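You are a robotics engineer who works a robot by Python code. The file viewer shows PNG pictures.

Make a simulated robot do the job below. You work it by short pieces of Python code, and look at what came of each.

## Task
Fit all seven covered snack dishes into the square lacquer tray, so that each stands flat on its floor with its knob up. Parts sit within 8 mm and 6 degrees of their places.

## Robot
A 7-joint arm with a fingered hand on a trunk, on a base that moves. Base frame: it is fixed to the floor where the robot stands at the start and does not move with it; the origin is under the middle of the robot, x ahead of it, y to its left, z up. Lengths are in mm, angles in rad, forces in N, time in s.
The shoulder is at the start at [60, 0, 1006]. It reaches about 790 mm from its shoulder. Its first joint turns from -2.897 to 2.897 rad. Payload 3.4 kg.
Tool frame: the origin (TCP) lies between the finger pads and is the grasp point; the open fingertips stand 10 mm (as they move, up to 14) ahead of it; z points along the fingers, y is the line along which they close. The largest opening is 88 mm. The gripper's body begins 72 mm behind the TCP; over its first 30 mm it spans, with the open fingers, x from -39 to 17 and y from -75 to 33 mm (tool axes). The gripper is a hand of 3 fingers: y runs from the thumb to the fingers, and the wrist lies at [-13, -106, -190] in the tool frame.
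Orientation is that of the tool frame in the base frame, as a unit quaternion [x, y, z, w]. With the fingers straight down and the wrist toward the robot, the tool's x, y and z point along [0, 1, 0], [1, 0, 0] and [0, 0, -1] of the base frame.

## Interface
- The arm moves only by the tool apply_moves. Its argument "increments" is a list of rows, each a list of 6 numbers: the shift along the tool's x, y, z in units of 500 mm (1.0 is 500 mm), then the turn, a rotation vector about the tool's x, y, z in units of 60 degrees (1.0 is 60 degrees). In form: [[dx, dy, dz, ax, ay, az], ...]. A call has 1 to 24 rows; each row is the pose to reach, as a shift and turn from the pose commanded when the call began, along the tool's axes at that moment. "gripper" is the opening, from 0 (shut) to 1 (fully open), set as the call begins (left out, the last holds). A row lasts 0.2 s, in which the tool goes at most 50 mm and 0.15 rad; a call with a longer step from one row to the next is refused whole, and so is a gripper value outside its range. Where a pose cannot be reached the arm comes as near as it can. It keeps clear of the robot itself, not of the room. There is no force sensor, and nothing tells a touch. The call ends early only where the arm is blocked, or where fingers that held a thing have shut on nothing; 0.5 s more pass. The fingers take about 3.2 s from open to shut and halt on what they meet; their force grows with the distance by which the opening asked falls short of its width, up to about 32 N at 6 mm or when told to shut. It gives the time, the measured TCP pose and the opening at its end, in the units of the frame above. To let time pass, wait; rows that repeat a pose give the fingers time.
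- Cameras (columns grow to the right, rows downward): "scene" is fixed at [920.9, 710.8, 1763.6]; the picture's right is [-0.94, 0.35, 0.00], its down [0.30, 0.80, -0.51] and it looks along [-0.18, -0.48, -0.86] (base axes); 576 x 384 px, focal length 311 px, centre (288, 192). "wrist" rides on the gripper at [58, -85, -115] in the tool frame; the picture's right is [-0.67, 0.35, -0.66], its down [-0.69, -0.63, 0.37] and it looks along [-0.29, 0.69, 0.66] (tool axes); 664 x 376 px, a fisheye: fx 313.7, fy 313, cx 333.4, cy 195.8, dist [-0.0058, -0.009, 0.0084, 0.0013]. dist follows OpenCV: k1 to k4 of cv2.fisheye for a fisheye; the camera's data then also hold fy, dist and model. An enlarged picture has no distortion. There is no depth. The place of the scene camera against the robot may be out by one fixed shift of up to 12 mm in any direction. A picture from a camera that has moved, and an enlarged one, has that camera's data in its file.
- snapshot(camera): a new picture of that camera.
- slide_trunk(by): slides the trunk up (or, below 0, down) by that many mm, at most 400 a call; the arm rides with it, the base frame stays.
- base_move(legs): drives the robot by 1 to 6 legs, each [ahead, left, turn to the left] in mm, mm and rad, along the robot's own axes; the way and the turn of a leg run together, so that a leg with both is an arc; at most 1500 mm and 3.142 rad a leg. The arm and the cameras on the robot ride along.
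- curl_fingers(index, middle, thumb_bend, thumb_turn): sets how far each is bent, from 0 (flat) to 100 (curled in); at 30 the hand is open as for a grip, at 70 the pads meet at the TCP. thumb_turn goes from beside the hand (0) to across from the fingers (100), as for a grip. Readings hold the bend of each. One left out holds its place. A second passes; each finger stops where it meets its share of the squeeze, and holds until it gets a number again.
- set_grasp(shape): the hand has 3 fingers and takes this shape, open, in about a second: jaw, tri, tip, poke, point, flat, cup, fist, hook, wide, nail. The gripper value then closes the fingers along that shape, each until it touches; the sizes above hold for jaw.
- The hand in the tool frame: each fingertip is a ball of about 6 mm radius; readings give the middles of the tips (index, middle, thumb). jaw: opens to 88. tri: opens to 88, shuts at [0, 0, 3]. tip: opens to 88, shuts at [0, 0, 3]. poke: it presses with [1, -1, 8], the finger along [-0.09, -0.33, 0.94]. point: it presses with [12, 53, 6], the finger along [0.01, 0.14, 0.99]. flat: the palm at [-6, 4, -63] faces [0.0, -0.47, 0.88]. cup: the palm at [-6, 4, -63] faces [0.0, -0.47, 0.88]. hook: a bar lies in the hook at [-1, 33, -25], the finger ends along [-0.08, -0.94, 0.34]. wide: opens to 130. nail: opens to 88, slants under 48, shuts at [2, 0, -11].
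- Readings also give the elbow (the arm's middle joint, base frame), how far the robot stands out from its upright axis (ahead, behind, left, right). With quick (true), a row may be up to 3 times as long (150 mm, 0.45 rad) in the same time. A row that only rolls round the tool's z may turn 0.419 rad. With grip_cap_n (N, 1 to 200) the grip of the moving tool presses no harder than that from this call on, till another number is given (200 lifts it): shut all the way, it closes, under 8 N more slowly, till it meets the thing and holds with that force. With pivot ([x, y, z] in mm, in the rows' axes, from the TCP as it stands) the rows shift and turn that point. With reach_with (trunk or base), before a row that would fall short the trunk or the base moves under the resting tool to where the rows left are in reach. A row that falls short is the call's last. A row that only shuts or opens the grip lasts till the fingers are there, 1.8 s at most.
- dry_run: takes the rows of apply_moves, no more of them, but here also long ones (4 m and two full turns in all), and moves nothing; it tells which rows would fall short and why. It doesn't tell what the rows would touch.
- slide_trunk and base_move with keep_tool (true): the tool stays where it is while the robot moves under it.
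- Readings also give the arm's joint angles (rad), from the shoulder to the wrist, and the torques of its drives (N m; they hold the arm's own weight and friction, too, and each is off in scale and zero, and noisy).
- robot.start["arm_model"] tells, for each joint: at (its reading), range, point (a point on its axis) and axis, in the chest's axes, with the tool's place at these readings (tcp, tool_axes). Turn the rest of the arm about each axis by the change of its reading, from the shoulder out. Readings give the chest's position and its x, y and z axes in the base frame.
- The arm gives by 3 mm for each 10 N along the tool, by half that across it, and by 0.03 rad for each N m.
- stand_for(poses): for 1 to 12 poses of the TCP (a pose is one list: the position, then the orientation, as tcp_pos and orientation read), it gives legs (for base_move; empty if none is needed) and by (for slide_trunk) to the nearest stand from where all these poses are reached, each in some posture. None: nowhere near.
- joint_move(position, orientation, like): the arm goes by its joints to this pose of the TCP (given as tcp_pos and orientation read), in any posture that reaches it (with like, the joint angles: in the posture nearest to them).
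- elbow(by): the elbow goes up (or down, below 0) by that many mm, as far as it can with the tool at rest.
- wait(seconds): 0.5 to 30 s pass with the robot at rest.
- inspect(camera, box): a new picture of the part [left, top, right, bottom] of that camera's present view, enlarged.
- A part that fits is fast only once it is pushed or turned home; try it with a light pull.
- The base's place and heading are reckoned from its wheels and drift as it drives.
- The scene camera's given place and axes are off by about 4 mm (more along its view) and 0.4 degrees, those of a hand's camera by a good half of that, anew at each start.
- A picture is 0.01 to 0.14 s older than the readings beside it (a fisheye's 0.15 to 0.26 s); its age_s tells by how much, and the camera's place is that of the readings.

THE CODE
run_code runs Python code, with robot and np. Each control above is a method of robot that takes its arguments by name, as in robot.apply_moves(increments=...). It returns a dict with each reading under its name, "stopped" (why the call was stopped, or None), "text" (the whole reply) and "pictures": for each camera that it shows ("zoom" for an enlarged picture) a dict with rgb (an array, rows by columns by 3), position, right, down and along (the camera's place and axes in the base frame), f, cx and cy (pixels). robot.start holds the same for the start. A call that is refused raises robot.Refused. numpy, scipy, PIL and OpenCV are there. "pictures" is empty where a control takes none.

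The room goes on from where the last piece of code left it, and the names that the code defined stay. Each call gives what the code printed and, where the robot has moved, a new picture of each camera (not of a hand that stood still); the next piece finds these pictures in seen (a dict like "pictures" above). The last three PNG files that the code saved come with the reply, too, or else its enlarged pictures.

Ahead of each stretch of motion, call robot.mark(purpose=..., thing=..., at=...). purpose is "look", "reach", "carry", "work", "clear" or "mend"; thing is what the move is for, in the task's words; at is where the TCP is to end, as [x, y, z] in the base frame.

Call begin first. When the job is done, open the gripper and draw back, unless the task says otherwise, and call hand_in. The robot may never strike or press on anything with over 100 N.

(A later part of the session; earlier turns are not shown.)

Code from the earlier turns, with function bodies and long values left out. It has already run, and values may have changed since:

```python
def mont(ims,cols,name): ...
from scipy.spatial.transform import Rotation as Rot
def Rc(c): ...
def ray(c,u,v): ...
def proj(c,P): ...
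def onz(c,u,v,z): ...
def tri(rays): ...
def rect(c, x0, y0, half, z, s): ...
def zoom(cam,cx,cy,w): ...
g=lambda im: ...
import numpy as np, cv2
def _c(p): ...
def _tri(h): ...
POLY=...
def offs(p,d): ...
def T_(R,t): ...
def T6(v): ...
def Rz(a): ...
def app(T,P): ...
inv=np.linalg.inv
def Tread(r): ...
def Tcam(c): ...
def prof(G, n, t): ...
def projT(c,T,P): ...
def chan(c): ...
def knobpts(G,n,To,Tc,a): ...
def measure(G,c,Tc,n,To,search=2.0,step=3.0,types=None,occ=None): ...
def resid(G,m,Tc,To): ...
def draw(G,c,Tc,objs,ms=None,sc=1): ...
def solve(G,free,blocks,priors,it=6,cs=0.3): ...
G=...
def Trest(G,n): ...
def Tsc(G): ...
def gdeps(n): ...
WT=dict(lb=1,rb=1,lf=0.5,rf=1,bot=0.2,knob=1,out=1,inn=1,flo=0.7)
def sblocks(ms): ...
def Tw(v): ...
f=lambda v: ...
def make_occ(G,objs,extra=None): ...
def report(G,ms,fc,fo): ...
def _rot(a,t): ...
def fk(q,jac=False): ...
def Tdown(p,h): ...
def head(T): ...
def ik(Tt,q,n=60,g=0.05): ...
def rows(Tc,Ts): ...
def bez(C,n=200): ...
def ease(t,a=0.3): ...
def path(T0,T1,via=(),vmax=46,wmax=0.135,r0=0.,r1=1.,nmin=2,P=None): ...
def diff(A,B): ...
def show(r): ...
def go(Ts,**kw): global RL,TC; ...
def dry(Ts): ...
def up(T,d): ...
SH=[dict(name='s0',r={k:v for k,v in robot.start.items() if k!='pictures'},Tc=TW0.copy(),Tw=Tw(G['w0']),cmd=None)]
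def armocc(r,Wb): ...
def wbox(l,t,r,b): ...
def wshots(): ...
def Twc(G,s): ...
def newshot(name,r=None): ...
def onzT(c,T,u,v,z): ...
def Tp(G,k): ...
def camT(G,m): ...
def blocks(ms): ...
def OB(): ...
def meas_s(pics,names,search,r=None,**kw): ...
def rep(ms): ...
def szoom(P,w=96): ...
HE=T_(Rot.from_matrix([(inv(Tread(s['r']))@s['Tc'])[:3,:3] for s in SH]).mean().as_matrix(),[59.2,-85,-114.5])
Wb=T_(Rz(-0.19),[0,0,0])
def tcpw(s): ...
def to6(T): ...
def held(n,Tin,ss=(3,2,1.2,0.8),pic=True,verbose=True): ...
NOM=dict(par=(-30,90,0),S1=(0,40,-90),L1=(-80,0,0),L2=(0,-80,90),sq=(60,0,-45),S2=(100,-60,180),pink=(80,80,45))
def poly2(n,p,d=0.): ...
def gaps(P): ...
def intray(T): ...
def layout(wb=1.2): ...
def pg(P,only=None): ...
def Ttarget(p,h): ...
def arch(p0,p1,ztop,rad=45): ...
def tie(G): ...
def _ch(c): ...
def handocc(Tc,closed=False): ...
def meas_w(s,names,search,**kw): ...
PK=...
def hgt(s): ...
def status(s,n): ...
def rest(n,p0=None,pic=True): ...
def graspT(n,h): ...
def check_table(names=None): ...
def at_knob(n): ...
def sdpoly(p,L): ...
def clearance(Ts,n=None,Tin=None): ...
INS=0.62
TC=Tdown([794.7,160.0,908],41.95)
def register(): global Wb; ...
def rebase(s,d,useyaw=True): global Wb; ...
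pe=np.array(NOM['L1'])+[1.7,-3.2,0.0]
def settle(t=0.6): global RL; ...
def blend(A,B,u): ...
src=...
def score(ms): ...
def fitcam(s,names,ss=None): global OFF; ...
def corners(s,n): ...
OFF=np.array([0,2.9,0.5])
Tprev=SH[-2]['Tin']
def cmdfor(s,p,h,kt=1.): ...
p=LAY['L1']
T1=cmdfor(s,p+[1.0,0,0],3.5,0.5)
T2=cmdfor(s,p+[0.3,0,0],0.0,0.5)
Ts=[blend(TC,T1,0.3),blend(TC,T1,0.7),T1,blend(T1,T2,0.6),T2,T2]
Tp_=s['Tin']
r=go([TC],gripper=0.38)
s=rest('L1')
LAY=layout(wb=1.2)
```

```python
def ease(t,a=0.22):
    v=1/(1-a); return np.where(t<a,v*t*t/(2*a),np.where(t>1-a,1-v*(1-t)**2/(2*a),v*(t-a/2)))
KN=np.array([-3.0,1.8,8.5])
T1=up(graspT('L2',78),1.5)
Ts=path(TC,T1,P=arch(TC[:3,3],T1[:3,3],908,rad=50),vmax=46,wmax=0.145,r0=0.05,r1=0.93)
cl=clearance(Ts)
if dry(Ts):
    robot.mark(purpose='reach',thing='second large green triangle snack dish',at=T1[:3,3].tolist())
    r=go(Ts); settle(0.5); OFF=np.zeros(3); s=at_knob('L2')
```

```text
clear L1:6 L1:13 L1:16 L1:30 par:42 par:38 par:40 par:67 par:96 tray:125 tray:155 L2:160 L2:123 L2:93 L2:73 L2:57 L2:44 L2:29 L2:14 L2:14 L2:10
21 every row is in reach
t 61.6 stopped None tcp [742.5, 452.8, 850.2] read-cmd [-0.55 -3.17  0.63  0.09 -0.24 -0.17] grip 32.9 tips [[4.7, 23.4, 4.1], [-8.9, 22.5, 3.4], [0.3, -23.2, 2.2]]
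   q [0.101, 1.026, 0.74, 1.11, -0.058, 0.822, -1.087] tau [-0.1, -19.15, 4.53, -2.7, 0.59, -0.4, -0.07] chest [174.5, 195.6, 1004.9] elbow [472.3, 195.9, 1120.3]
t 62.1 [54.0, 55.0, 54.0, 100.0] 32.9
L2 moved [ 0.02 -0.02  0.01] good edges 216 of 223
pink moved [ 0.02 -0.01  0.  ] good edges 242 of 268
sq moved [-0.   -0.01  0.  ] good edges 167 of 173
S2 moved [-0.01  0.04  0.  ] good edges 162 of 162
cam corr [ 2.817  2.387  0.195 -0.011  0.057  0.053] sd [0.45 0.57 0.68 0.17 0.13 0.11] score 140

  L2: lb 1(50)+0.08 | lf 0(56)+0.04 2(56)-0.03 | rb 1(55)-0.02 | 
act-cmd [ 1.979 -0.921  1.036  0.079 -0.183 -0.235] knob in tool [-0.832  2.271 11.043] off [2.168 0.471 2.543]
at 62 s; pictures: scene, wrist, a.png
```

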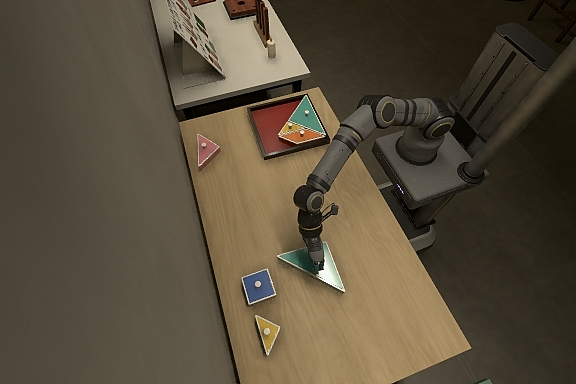

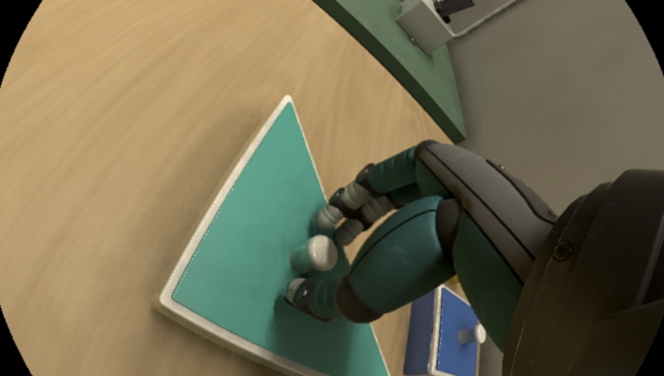

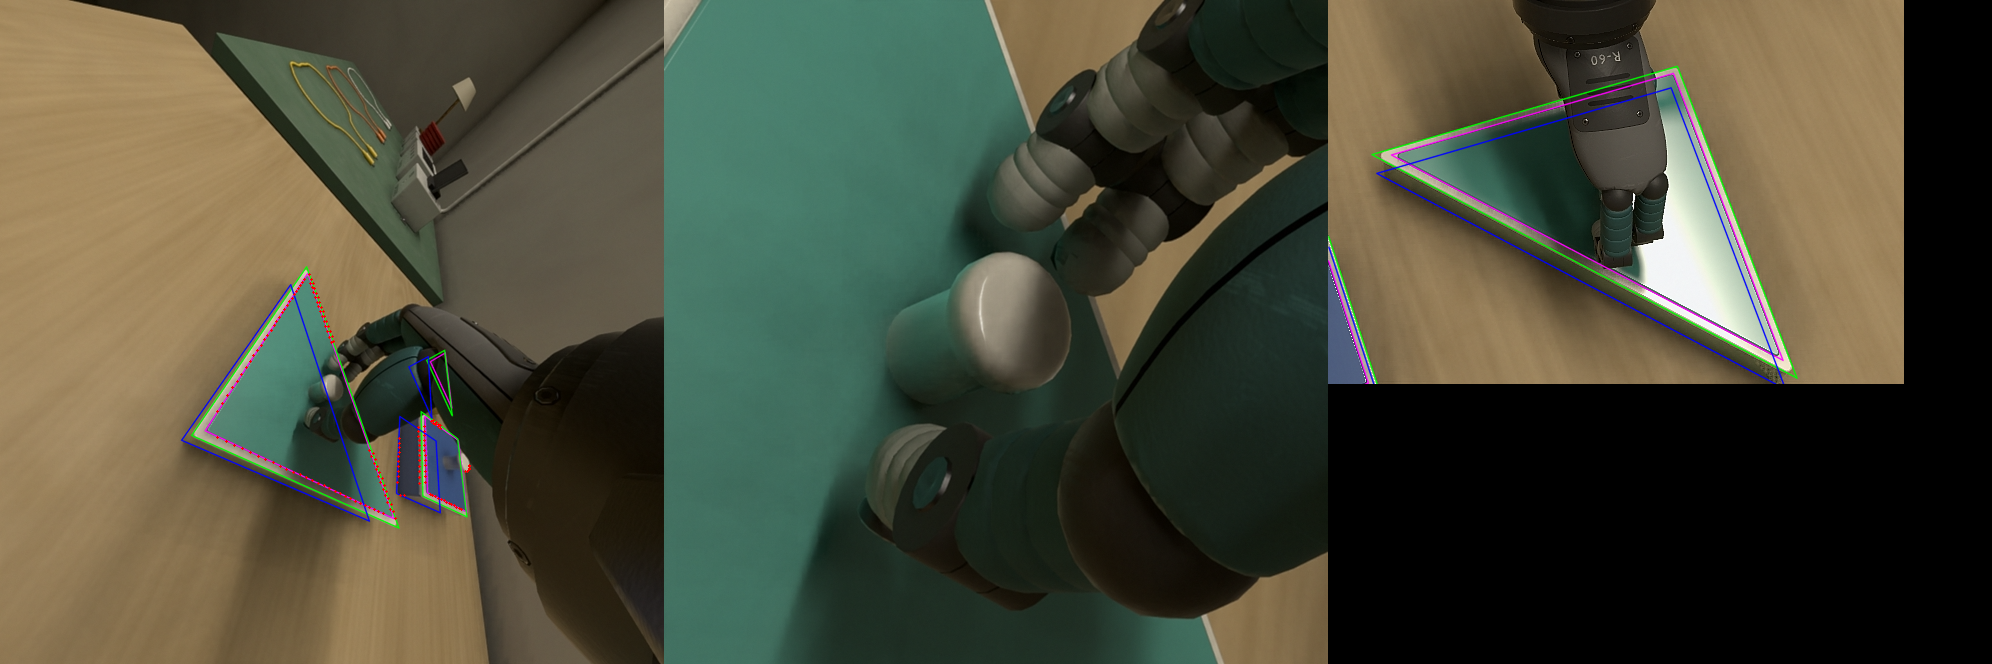

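```python
d=np.array([2.2,0.4,2.5])
T1=TC@T_(np.eye(3),d)
r=go([T1]*7,gripper=0.0,grip_cap_n=10); print(r['bend'])
s=held('L2',T_(np.eye(3),-d)@s['Tin'],verbose=False)
Tin=s['Tin']
pe=np.array(NOM['L2'])+[1.6,0.9,0.0]
pg({'L1':LAY['L1'],'L2':pe},'L2')
T1=inv(Wb)@Ttarget(pe,47)@inv(Tin); T1=Tdown(T1[:3,3]-[0.5,2.5,0],head(T1))
Ts=path(TC,T1,P=arch(TC[:3,3],T1[:3,3],TC[2,3]+90,rad=45),vmax=47,wmax=0.147,r0=0.04,r1=0.95)
print(T1[:3,3],head(T1)); cl=clearance(Ts,'L2',Tin); print(len(Ts)); dry(Ts[-24:])
```

```text
t 63.8 stopped None tcp [739.9, 455.2, 846.5] read-cmd [-1.08 -1.62 -0.57  0.09 -0.24 -0.17] grip 5.5 tips [[5.0, 5.5, 3.9], [-9.7, 7.2, 3.6], [-1.0, -12.1, 2.0]]
   q [0.106, 1.021, 0.742, 1.134, -0.056, 0.806, -1.087] tau [0.19, -18.88, 3.94, -2.93, 0.33, -0.41, -0.08] chest [174.5, 195.7, 1004.9] elbow [469.0, 195.3, 1120.9]
[68.0, 68.0, 64.0, 100.0]
cam corr [2.046 1.043 1.32  0.021 0.065 0.015] sd [1.51 1.22 1.35 0.23 0.23 0.23] score 48
dish [ 742.85   463.379  805.711    0.238   -0.279 -139.048] sd [0.18 0.29 0.66 0.36 0.38 0.1 ]
act-cmd [ 0.892 -0.611  0.564  0.178 -0.22  -0.161] knob in tool [-4.484  0.442  8.509] change in hand [-1.603 -1.292 -0.033 -0.187 -0.205  0.035]
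  gaps: L1|L2 3.1,3.0; L2|tray 2.6,2.6;
[ 629.054 -185.281  903.334] -56.236036485246565
clear sq:46 sq:46 sq:47 sq:55 sq:83 sq:116 sq:139 sq:147 tray:136 tray:98 tray:71 par:53 par:34 par:26 par:26 par:26 S1:26 S1:26 S1:26 S1:26 L1:32 L1:20 L1:16
23
23 every row is in reach
at 64 s; pictures: scene, wrist, a.png
```

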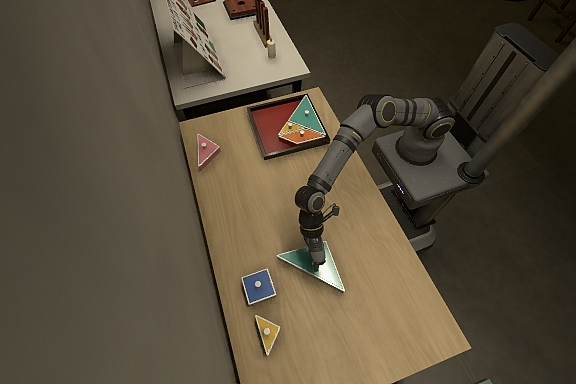

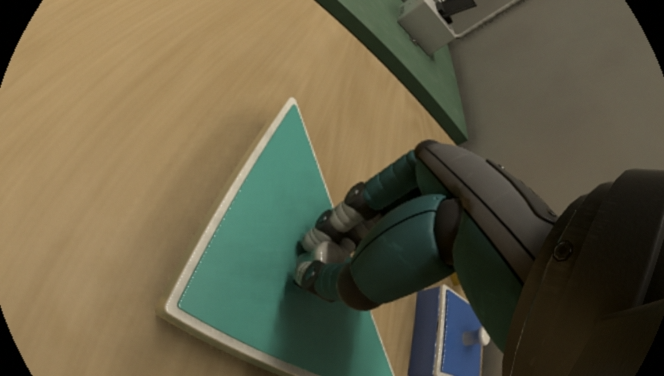

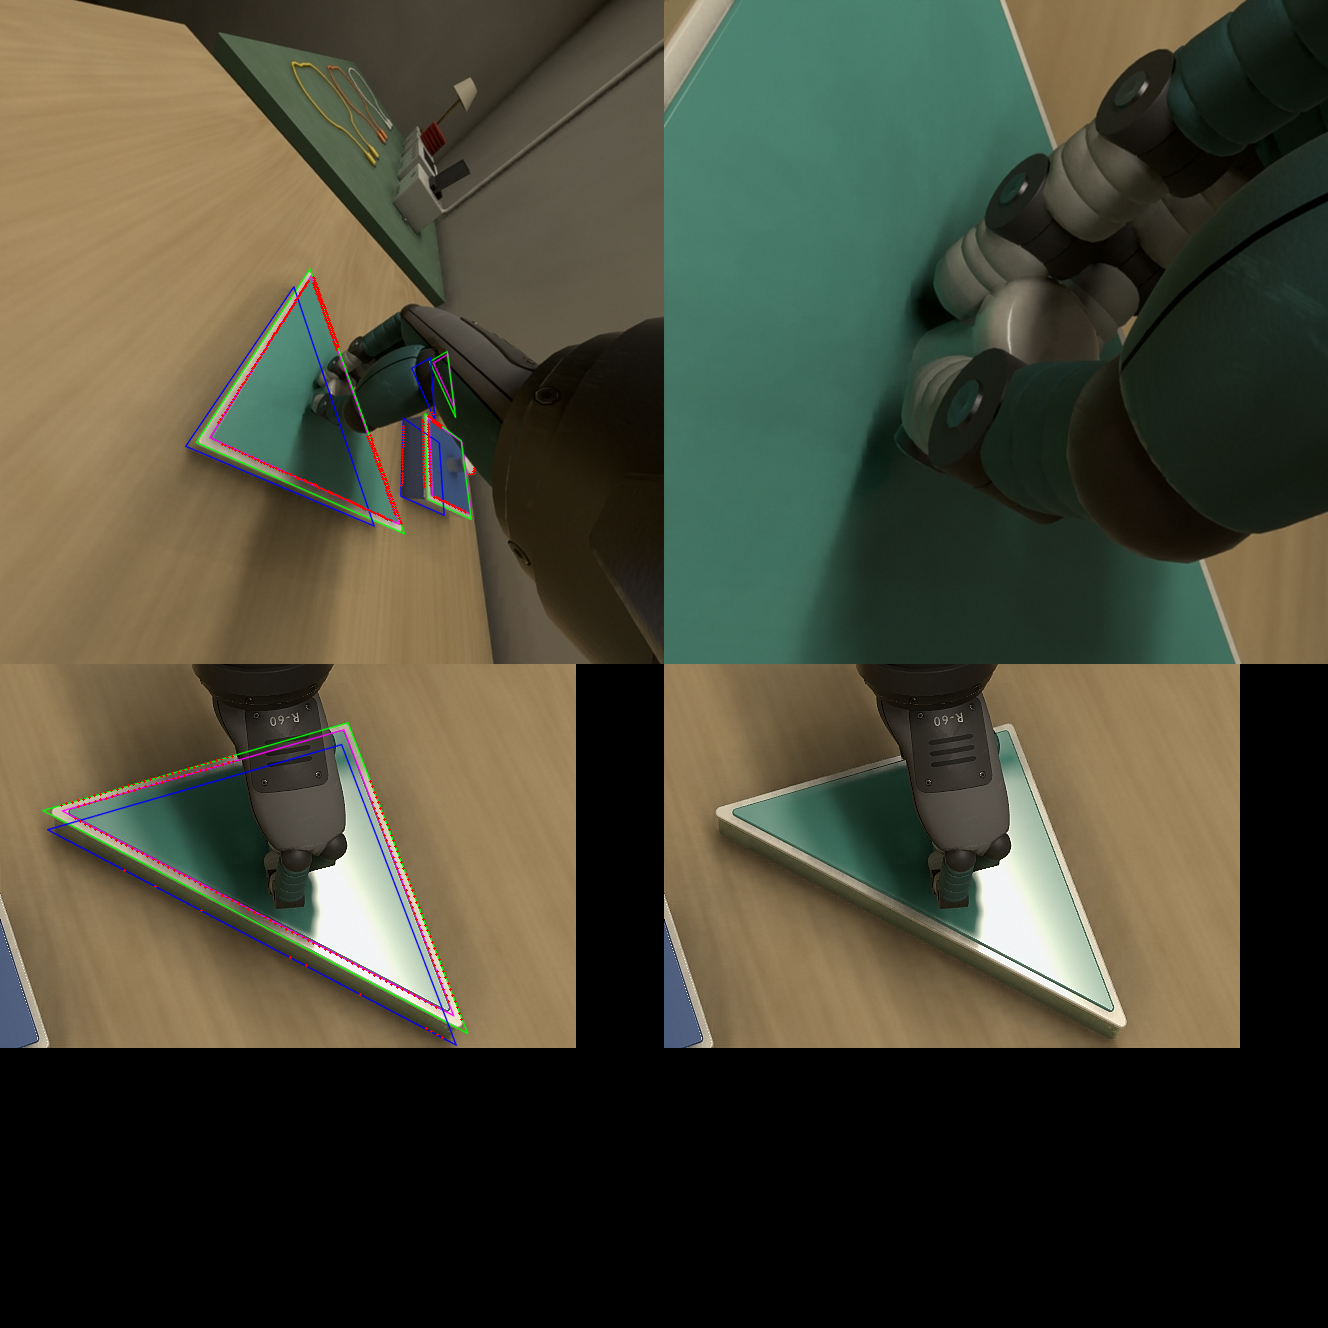

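```python
robot.mark(purpose='carry',thing='second large green triangle snack dish',at=(T1[:3,3]-[0,0,47]).tolist())
r=go(Ts); settle(0.5); OFF=np.array([0.5,2.5,0])
s=held('L2',Tin,ss=(7,6,5,4,3,2,1.2,0.8)); status(s,'L2'); print('from entry',intray(s['To'])-pe); print(corners(s,'L2')); check_table(['tray','L1','S1','par'])
```

```text
t 69.6 stopped None tcp [626.8, -186.0, 904.0] read-cmd [-2.25 -0.72  0.67 -0.    0.   -0.05] grip 3.4 tips [[5.9, 3.7, 4.0], [-10.4, 8.5, 3.9], [1.0, -12.4, 1.4]]
   q [0.674, 0.499, -0.098, 1.592, -0.236, 0.431, 0.422] tau [-0.79, -18.74, -0.8, -4.4, -0.12, -1.02, 0.06] chest [173.1, 195.1, 1005.3] elbow [354.5, 95.7, 1220.5]
t 70.1 [70.0, 68.0, 64.0, 100.0] 4.3
cam corr [ 2.642  3.477 -0.256 -0.083 -0.009 -0.026] sd [0.26 0.47 0.26 0.15 0.06 0.05] score 358

  L1: knob -1(17)-0.39 | lb 1(30)+0.28 2(67)+0.13 | lf 0(19)-0.09 | rb 1(32)-0.22 2(88)-0.25 | 
  L2: lb 1(150)+0.13 | lf 0(132)+0.07 2(148)+0.03 | rb 1(162)-0.08 | rf 0(97)-0.42 2(37)-0.56 | 
  S1: knob -1(14)+0.27 | lb 0(19)+0.00 1(28)+0.01 2(19)-0.03 | rb 0(23)+0.01 1(16)-0.05 2(23)-0.01 | 
  pink: bot 0(33)-0.48 2(7)+0.16 | knob -1(14)+0.04 | lf 0(30)-0.07 2(6)-0.31 | rf 0(34)+0.17 2(6)+0.06 | 
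  tray: flo 1(93)-0.03 | out 1(100)-0.00 3(36)-0.05 | 

  L2: bot 2(5)+0.49 | lb 1(38)+0.61 | lf 0(47)+0.03 2(47)+0.01 | rb 1(43)-0.20 | rf 0(37)+0.22 2(51)-0.02 | 
dish [ 620.036 -174.35   862.532    5.356   -2.509   86.977] sd [0.17 0.3  0.31 0.17 0.14 0.15]
act-cmd [ 0.449  2.529  0.618  0.023  0.035 -0.033] knob in tool [-5.71   0.512  8.215] change in hand [ 2.51  -2.211 -0.518  3.113  5.109 -0.137]
off target [3.63 5.03 0.12] height 48.14 tilt [ 5.356 -2.509]
  gaps: L1|L2 1.4,1.1; L2|sq -3.4,-3.3; L2|S2 -4.0,-3.9; L2|tray 5.7,6.1;
from entry [0.619 3.245 0.1  ]
[[   1.948   -0.613   55.359]
 [-110.032 -112.553   40.264]
 [ 114.735 -112.579   48.976]]
tray moved [-0.02 -0.06 -0.  ] good edges 270 of 270
L1 moved [0.11 0.04 0.02] good edges 297 of 306
S1 moved [ 0.07 -0.03  0.04] good edges 114 of 117
par moved [ 0.07 -0.08  0.01] good edges 201 of 205
at 70 s; pictures: scene, wrist, a.png
```

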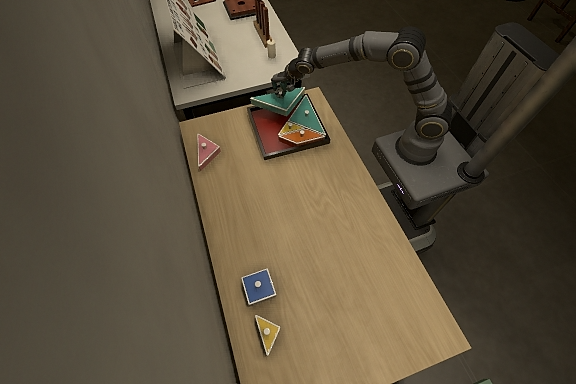

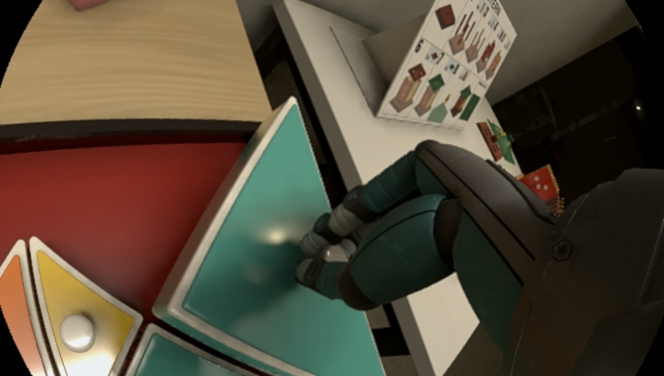

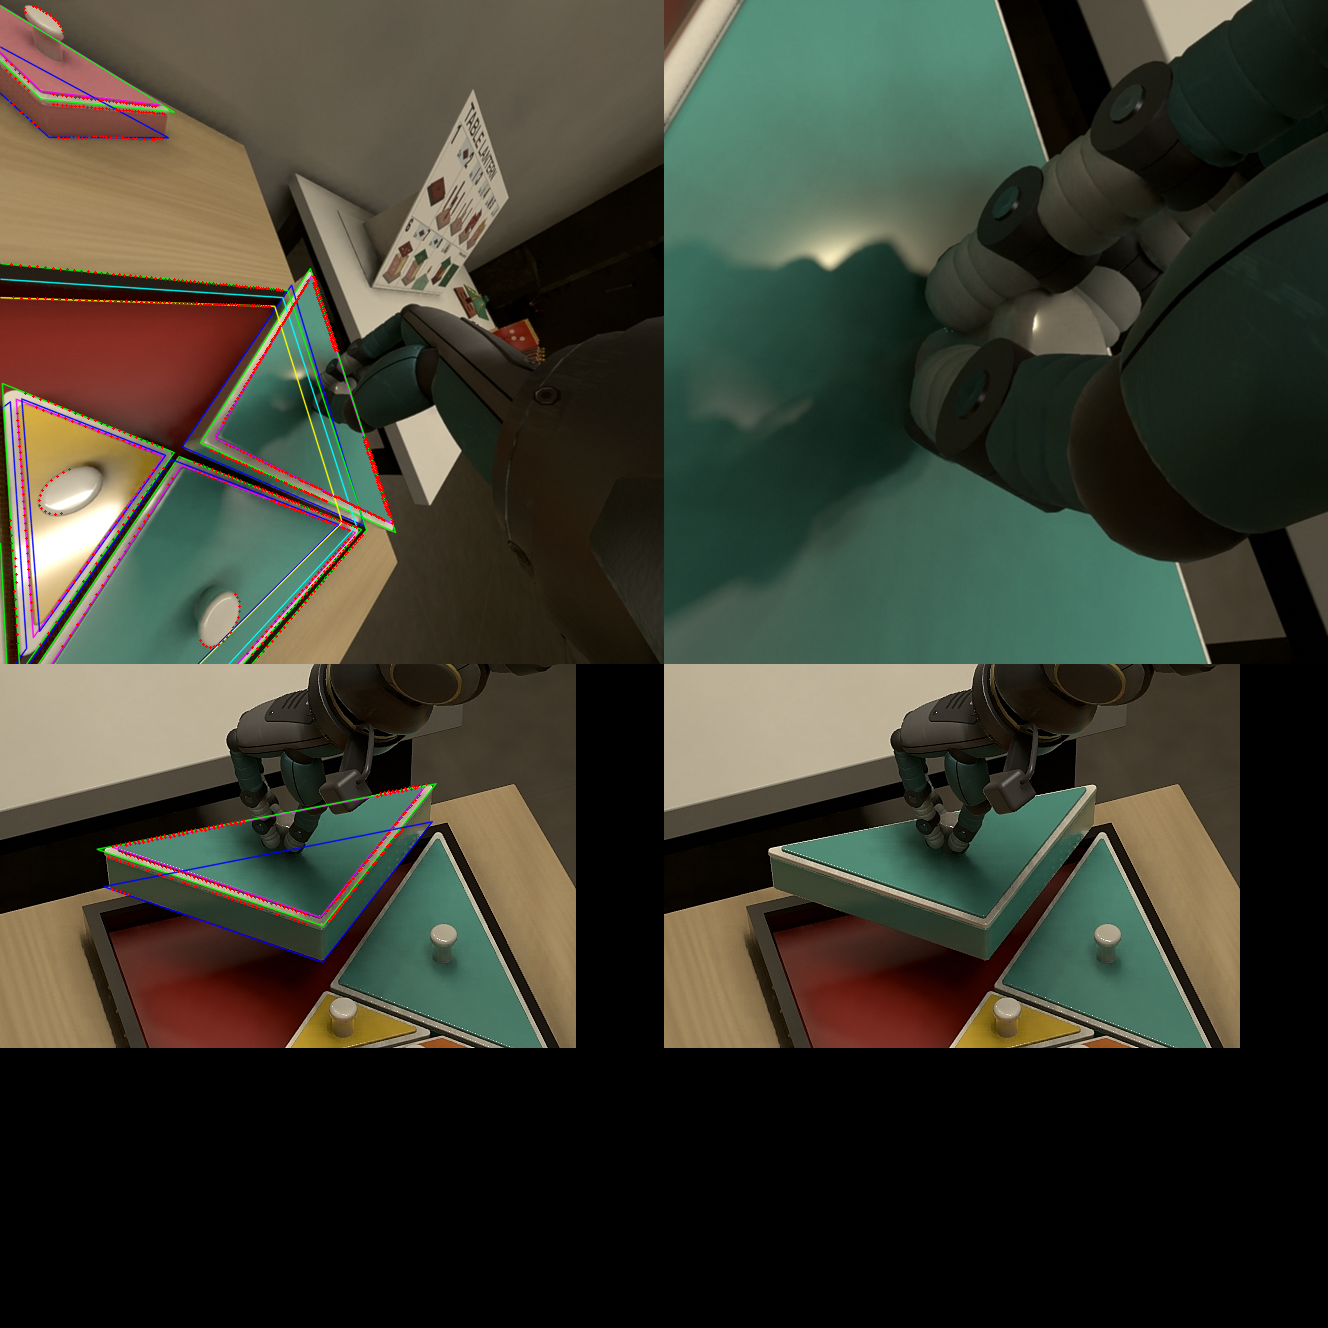

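```python
pe=np.array(NOM['L2'])+[1.2,0.6,0.0]
T1=cmdfor(s,pe,35.5)
Ts=path(TC,T1,nmin=5)+[T1]; clearance(Ts,'L2',inv(Wb@s['cmd'])@s['To'])
r=go(Ts); print(r['bend'])
s=held('L2',s['Tin']); status(s,'L2'); print('from entry',intray(s['To'])-pe); print(corners(s,'L2'))
```

```text
clear L1:8 L1:7 L1:6 L1:5 L1:5 L1:5
t 71.5 stopped None tcp [628.5, -185.1, 890.6] read-cmd [-1.5  -0.95 -0.    0.35 -0.17  0.09] grip 4.4 tips [[6.1, 3.0, 3.8], [-9.2, 8.1, 2.8], [0.4, -11.0, 1.2]]
   q [0.506, 0.522, -0.253, 1.637, -0.379, 0.363, 0.585] tau [-0.57, -17.34, -1.66, -4.39, -0.23, -0.98, 0.05] chest [173.2, 195.2, 1005.3] elbow [368.7, 110.6, 1213.9]
[70.0, 68.0, 64.0, 100.0]
cam corr [ 2.243  3.601  1.707  0.075 -0.274 -0.04 ] sd [0.31 0.41 0.31 0.16 0.08 0.08] score 301

  L1: knob -1(9)-0.11 | lb 1(27)+0.54 2(64)+0.23 | lf 0(20)-0.43 | rb 1(29)+0.07 2(84)-0.04 | 
  L2: lb 1(147)+0.01 | lf 0(134)+0.14 2(146)+0.03 | rb 1(163)-0.17 | rf 0(36)+0.02 2(52)-0.57 | 
  S1: knob -1(14)+0.30 | lb 0(19)+0.38 2(19)+0.55 | rb 0(22)+0.38 2(20)+0.35 | 
  pink: bot 0(31)+0.07 2(3)-0.77 | lf 0(30)-0.04 | rf 0(34)+0.16 2(1)-0.96 | 
  tray: flo 0(2)+0.58 1(89)+0.03 | out 0(1)+0.57 1(97)+0.09 3(33)+0.16 | 

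  L2: knob -1(2)-0.39 | lb 1(36)+0.55 | lf 0(47)-0.35 2(47)+0.00 | rb 1(42)+0.09 | rf 0(36)-0.01 2(51)+0.04 | 
dish [ 620.508 -176.939  850.044    0.564   -0.939   88.072] sd [0.19 0.37 0.35 0.19 0.15 0.16]
act-cmd [ 1.63   3.022  1.245  0.736 -0.319  0.168] knob in tool [-5.869  0.389  8.881] change in hand [ 0.138  0.206  0.656 -0.537  0.453 -0.928]
off target [4.24 2.47 1.22] height 35.65 tilt [ 0.564 -0.939]
  gaps: L1|L2 5.8,2.4; L2|sq -2.5,-0.9; L2|S2 -4.7,-3.1; L2|tray 0.8,5.7;
from entry [1.632 0.985 1.195]
[[   1.249   -2.848   36.439]
 [-108.824 -117.621   33.466]
 [ 116.033 -112.948   37.076]]
at 72 s; pictures: scene, wrist, a.png
```

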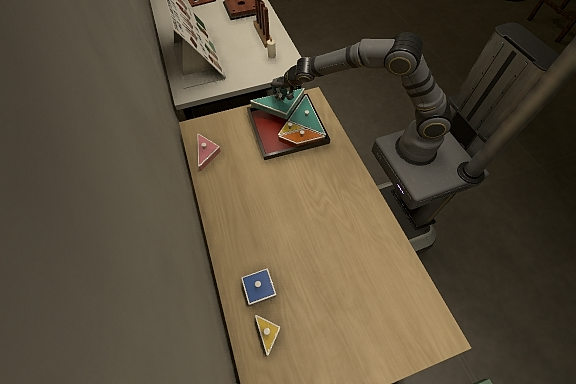

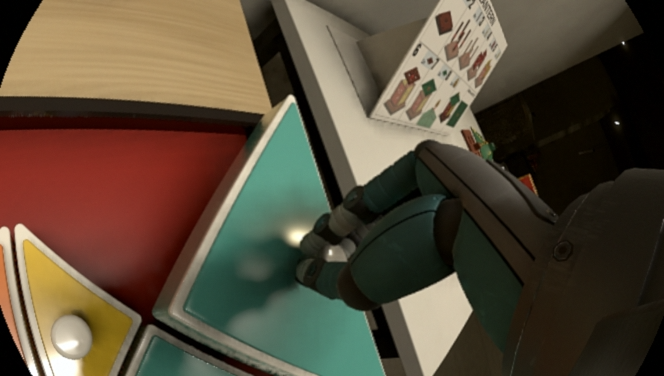

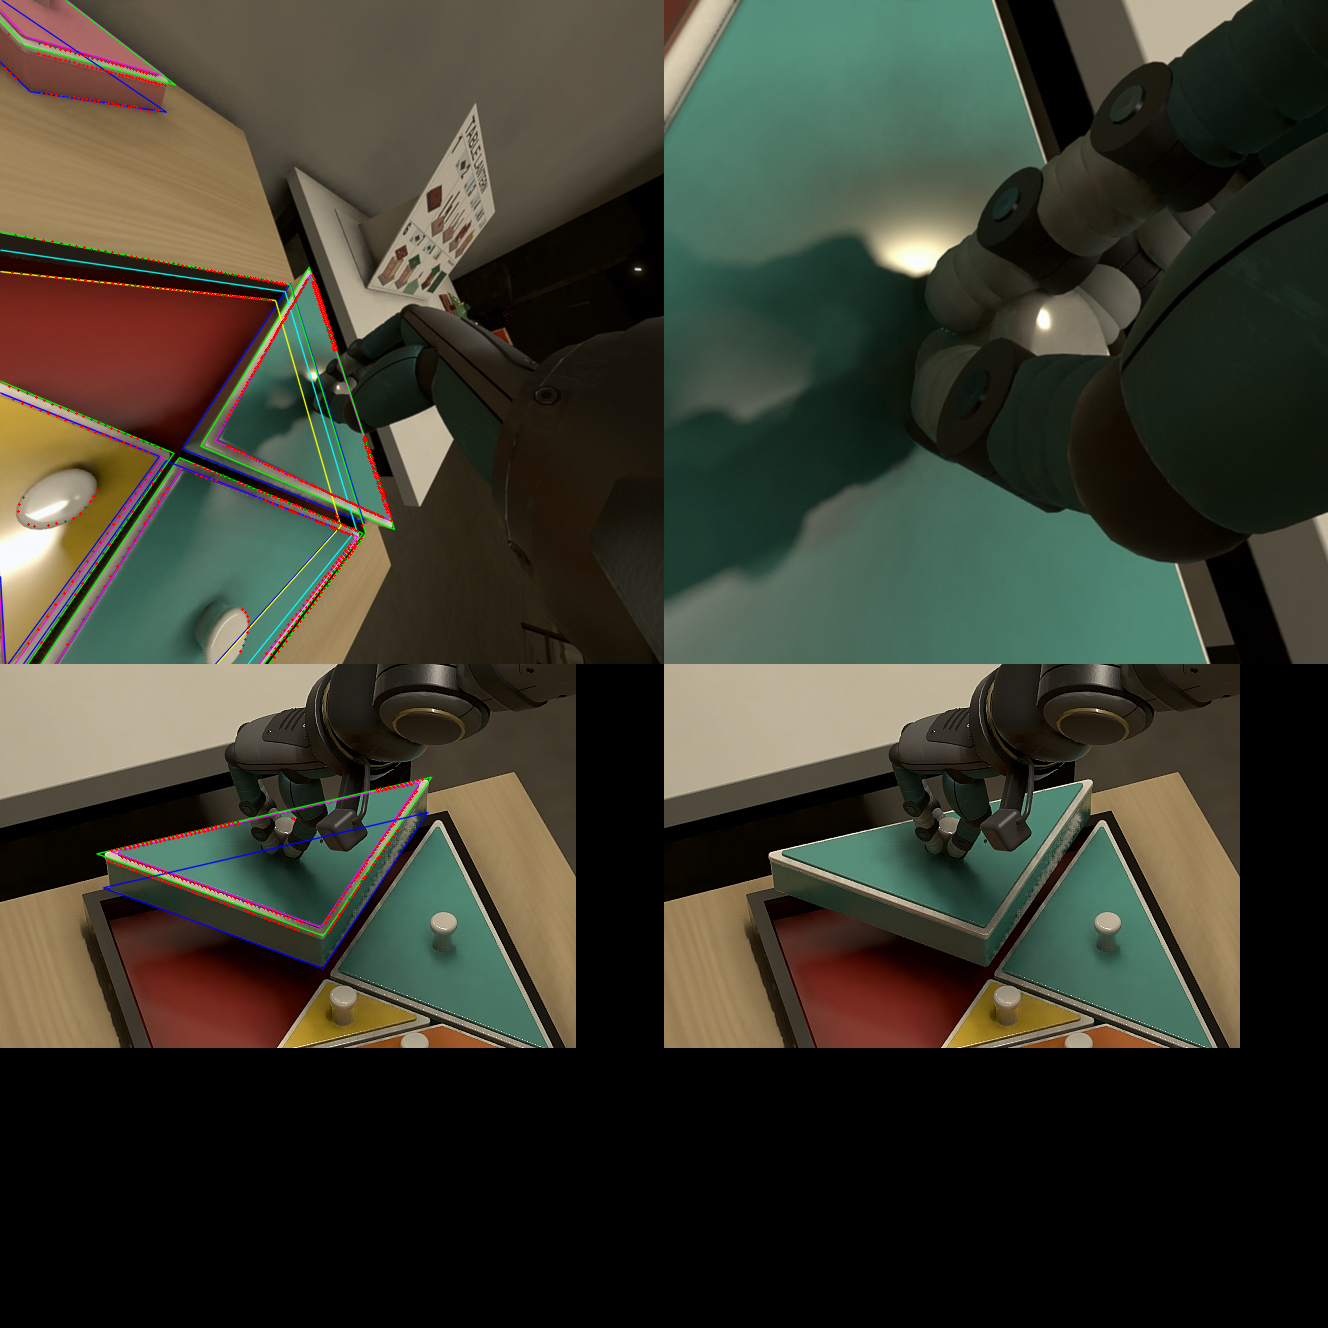

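```python
settle(0.5)
s=held('L2',s['Tin']); status(s,'L2'); print('from entry',intray(s['To'])-pe); print(corners(s,'L2'))
```

```text
t 72.0 [70.0, 68.0, 64.0, 100.0] 4.4
cam corr [ 2.804  4.228 -0.569 -0.149  0.066 -0.002] sd [0.31 0.41 0.31 0.16 0.08 0.08] score 293

  L1: knob -1(9)-0.36 | lb 1(27)+0.33 2(63)+0.14 | lf 0(20)-0.02 | rb 1(29)-0.12 2(84)-0.17 | 
  L2: lb 1(146)+0.17 | lf 0(134)+0.04 2(147)+0.03 | rb 1(162)-0.06 | rf 0(37)-0.16 2(48)-0.54 | 
  S1: knob -1(17)+0.26 | lb 0(19)+0.03 2(19)+0.10 | rb 0(21)+0.00 2(20)-0.08 | 
  pink: bot 0(34)-0.06 2(2)+0.57 | lf 0(30)+0.04 2(1)+0.03 | rf 0(34)+0.22 | 
  tray: flo 0(1)-0.03 1(89)-0.02 | out 1(97)+0.01 3(32)-0.07 | 

  L2: knob -1(2)-0.45 | lb 1(36)+0.30 | lf 0(47)+0.01 2(47)+0.01 | rb 1(42)-0.18 | rf 0(37)+0.32 2(51)+0.04 | 
dish [ 620.233 -176.86   849.245    0.639   -0.906   87.807] sd [0.17 0.34 0.33 0.19 0.15 0.15]
act-cmd [ 1.17   3.046 -0.424  0.142 -0.133  0.066] knob in tool [-5.693  0.505  8.06 ] change in hand [ 0.539 -0.23  -0.875  0.489  0.49   0.148]
off target [3.96 2.53 0.95] height 34.85 tilt [ 0.639 -0.906]
  gaps: L1|L2 5.1,2.4; L2|sq -2.2,-1.0; L2|S2 -4.1,-2.8; L2|tray 1.5,5.2;
from entry [1.353 1.049 0.931]
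[[   1.319   -2.779   35.741]
 [-109.285 -117.04    32.693]
 [ 115.595 -113.408   36.149]]
at 72 s; pictures: scene, wrist, a.png
```

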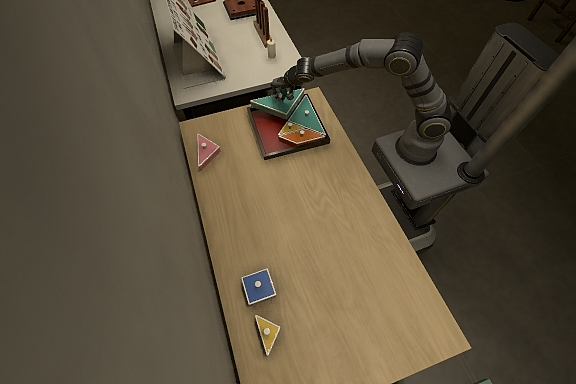

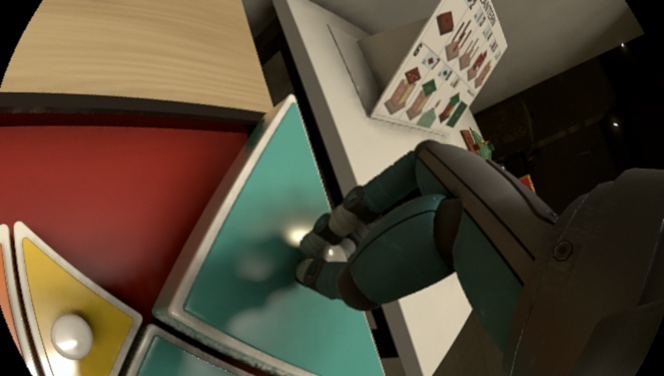

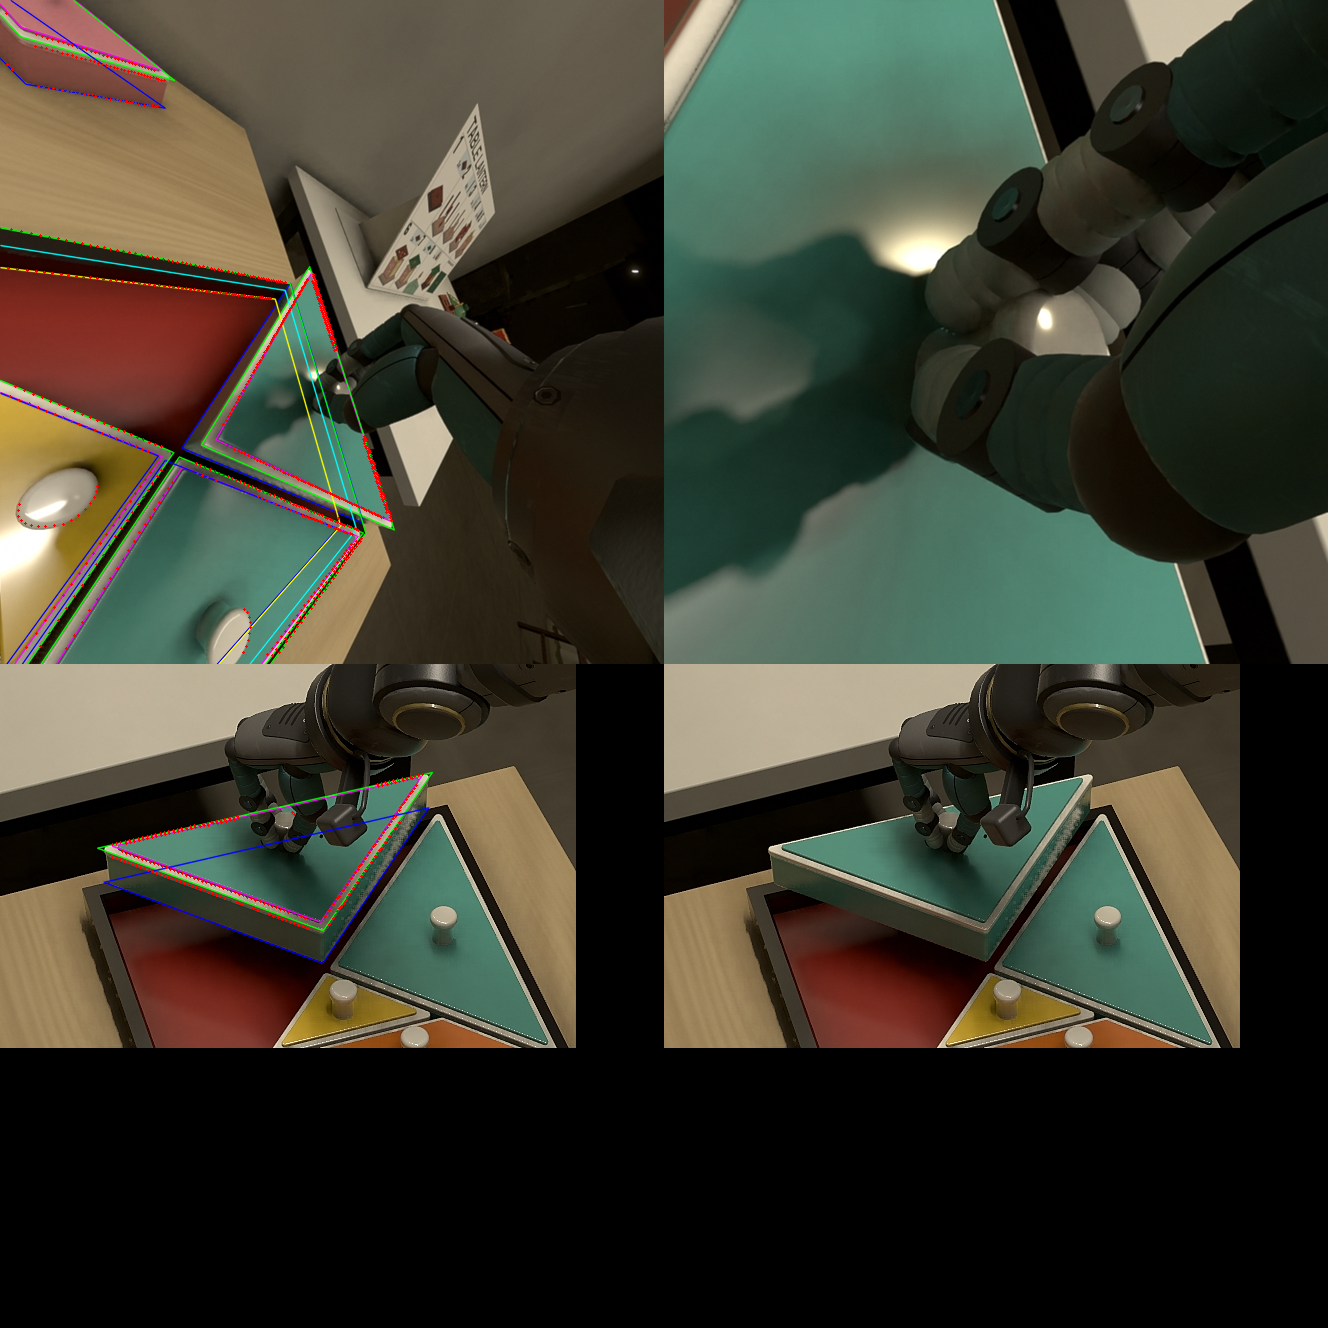

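```python
LAY['L2']=np.array(NOM['L2'])+[-2.2,-1.3,0]
pm=(pe+LAY['L2'])/2
T1=cmdfor(s,pe,32.5)
Ts=[blend(TC,T1,0.45),T1]+[cmdfor(s,pe,h) for h in (28.5,24,19,14)]+[cmdfor(s,pe*0.7+pm*0.3,9),cmdfor(s,pe*0.2+pm*0.8,5),cmdfor(s,pm,3)]
if dry(Ts):
    r=go(Ts); settle(0.5)
    s=held('L2',s['Tin'],ss=(4,3,2,1.2,0.8)); status(s,'L2'); print('from aim',intray(s['To'])-pm); print(corners(s,'L2'))
```

```text
9 every row is in reach
t 74.3 stopped None tcp [625.2, -186.8, 858.1] read-cmd [-2.46 -1.3  -0.58 -0.18 -0.16 -0.27] grip 4.5 tips [[6.1, 3.0, 3.8], [-8.8, 7.7, 3.1], [0.4, -11.0, 1.2]]
   q [0.461, 0.592, -0.3, 1.658, -0.487, 0.3, 0.733] tau [-0.37, -17.4, -2.07, -4.24, -0.17, -0.85, 0.03] chest [173.2, 195.2, 1005.0] elbow [383.6, 108.2, 1203.8]
t 74.8 [70.0, 68.0, 64.0, 100.0] 4.5
cam corr [ 3.535  4.082  0.65  -0.099  0.029  0.125] sd [0.3  0.33 0.34 0.17 0.09 0.09] score 267

  L1: knob -1(4)-0.36 | lb 1(23)+0.26 2(71)+0.12 | lf 0(20)+0.05 | rb 1(25)-0.12 2(83)-0.09 | rf 0(3)-0.19 | 
  L2: lb 1(151)+0.17 | lf 0(137)+0.06 2(146)+0.08 | rb 1(149)-0.10 | rf 0(22)-0.58 2(56)-0.50 | 
  S1: knob -1(10)-0.15 | lb 0(16)+0.08 2(15)+0.14 | rb 0(19)+0.03 2(18)-0.05 | 
  pink: bot 0(32)+0.07 | lf 0(3)-0.02 | rf 0(12)+0.15 | 
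  tray: flo 1(86)+0.01 | out 1(94)-0.01 | 

  L2: knob -1(1)-0.07 | lb 1(37)+0.28 | lf 0(47)+0.05 2(47)-0.01 | rb 1(43)-0.11 | rf 0(17)-0.11 2(51)+0.02 | 
dish [ 617.56  -179.204  817.492   -0.094   -0.624   87.568] sd [0.18 0.35 0.34 0.21 0.15 0.16]
act-cmd [ 1.192  2.486 -0.284 -0.237 -0.135 -0.114] knob in tool [-5.561  0.428  8.164] change in hand [ 0.629 -0.006  0.053 -0.188  0.726 -0.817]
off target [2.21 0.46 0.69] height 3.1 tilt [-0.094 -0.624]
  gaps: L1|L2 4.5,2.5; L2|sq 1.4,2.4; L2|S2 -0.1,0.9; L2|tray -0.5,2.3;
from aim [ 0.512 -0.486  0.691]
[[  -0.899   -5.254    3.013]
 [-111.996 -119.071    1.913]
 [ 112.909 -116.357    4.377]]
at 75 s; pictures: scene, wrist, a.png
```

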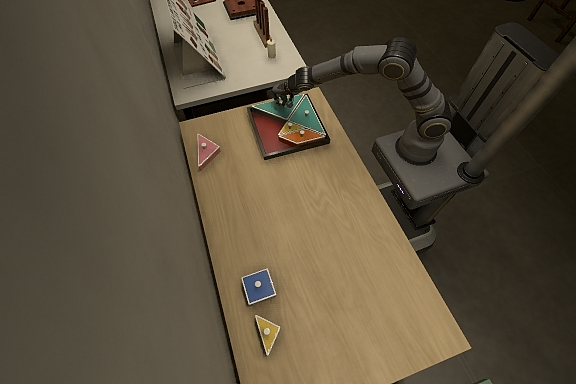

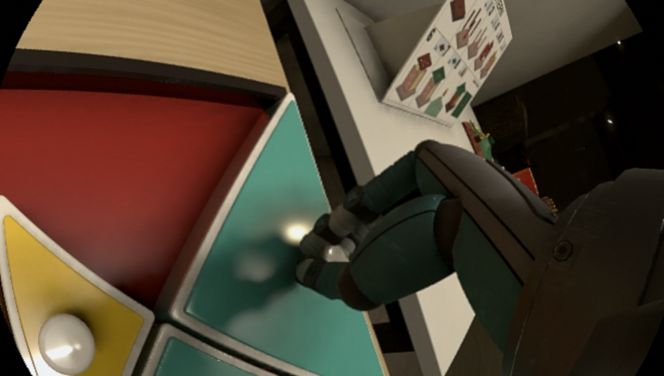

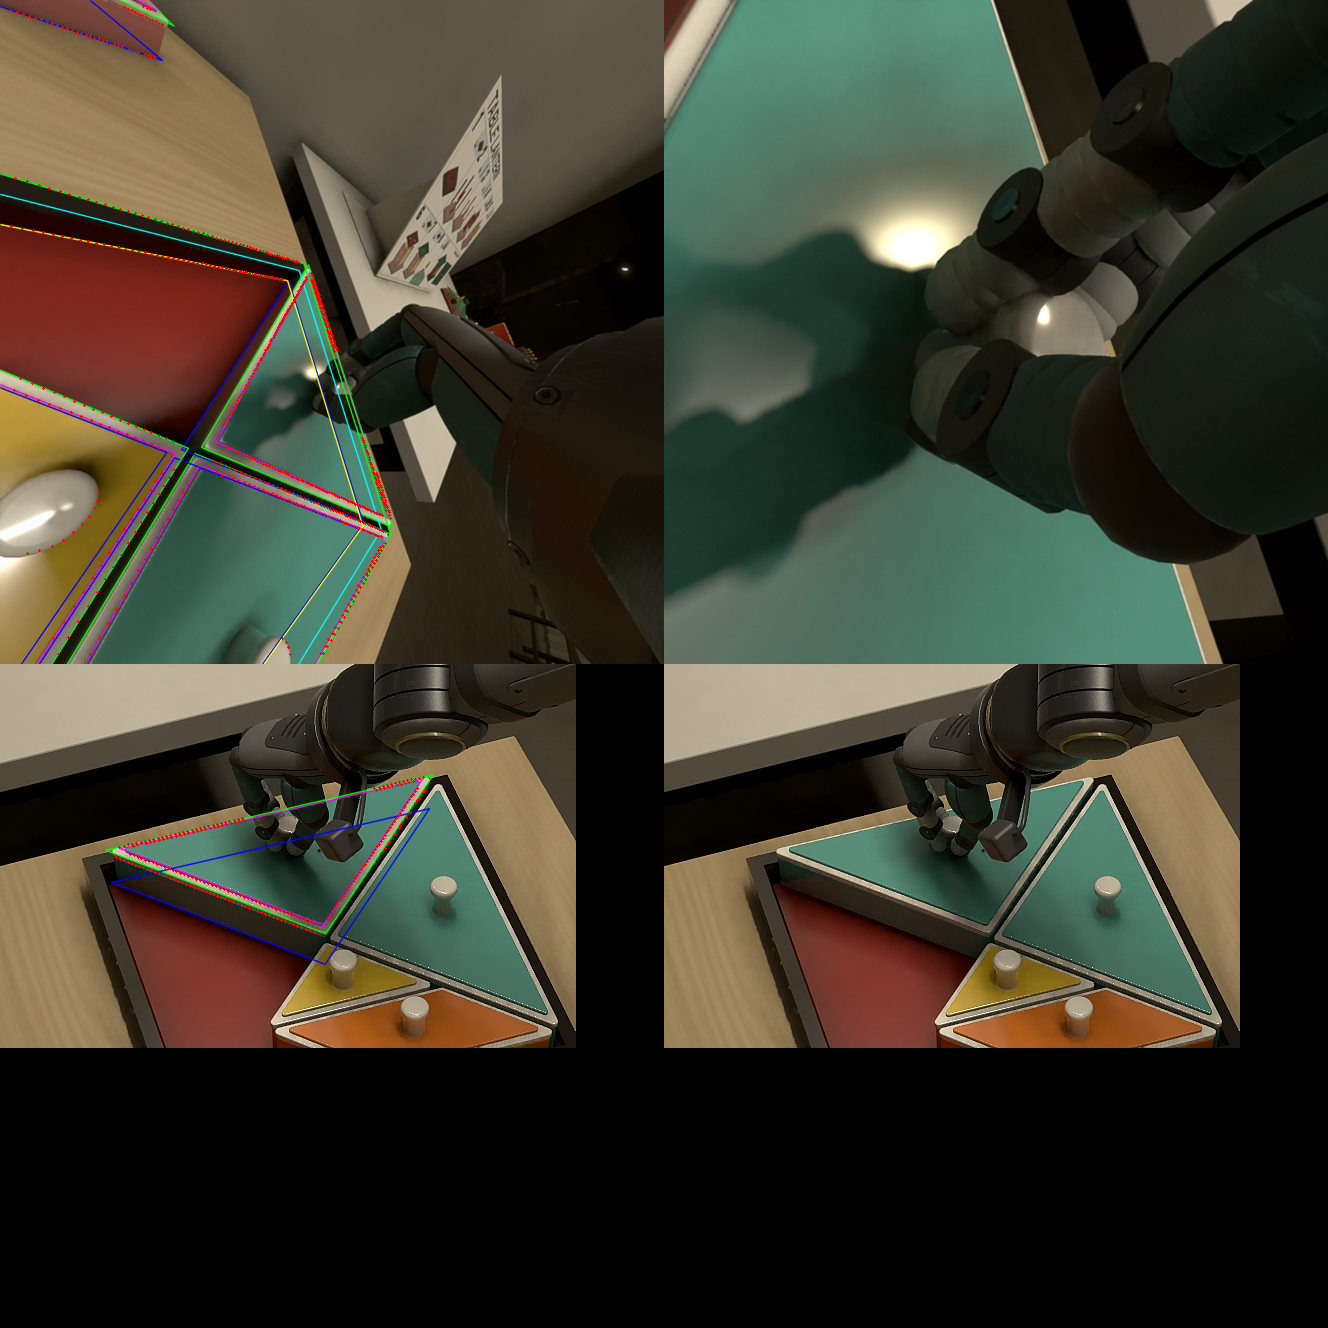

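```python
LAY['L2']=np.array(NOM['L2'])+[-2.6,-1.5,0]
p=LAY['L2']
T1=cmdfor(s,p,1.8); T2=cmdfor(s,p,-0.3)
r=go([blend(TC,T1,0.5),T1,T2,T2]); print(r['bend'])
s=held('L2',s['Tin'],verbose=False); status(s,'L2'); print(corners(s,'L2'))
```

```text
t 75.8 stopped None tcp [623.3, -187.5, 856.1] read-cmd [-2.28 -1.34  0.85 -0.16 -0.41  0.03] grip 4.5 tips [[6.1, 3.0, 3.8], [-8.8, 7.7, 3.1], [0.4, -11.0, 1.2]]
   q [0.459, 0.599, -0.304, 1.656, -0.485, 0.305, 0.737] tau [-0.58, -17.46, -2.19, -4.15, -0.21, -0.83, 0.05] chest [173.2, 195.1, 1005.0] elbow [385.0, 107.9, 1200.3]
[70.0, 68.0, 64.0, 100.0]
cam corr [ 4.062  4.075  0.77  -0.061  0.051  0.045] sd [0.31 0.32 0.32 0.16 0.09 0.09] score 261
dish [ 615.364 -178.883  815.978    0.176   -0.215   87.117] sd [0.19 0.41 0.4  0.22 0.19 0.2 ]
act-cmd [ 1.801  2.638  1.413  0.055 -0.417  0.115] knob in tool [-5.6   -0.194  7.908] change in hand [-0.129 -0.575 -0.243 -0.065 -0.121 -0.012]
off target [0.4  0.86 0.24] height 1.59 tilt [ 0.176 -0.215]
  gaps: L1|L2 1.9,1.2; L2|sq 3.0,3.4; L2|S2 2.2,2.5; L2|tray 0.6,1.6;
[[  -2.516   -5.049    1.833]
 [-114.509 -117.987    1.063]
 [ 110.423 -117.043    1.872]]
at 76 s; pictures: scene, wrist, a.png
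```

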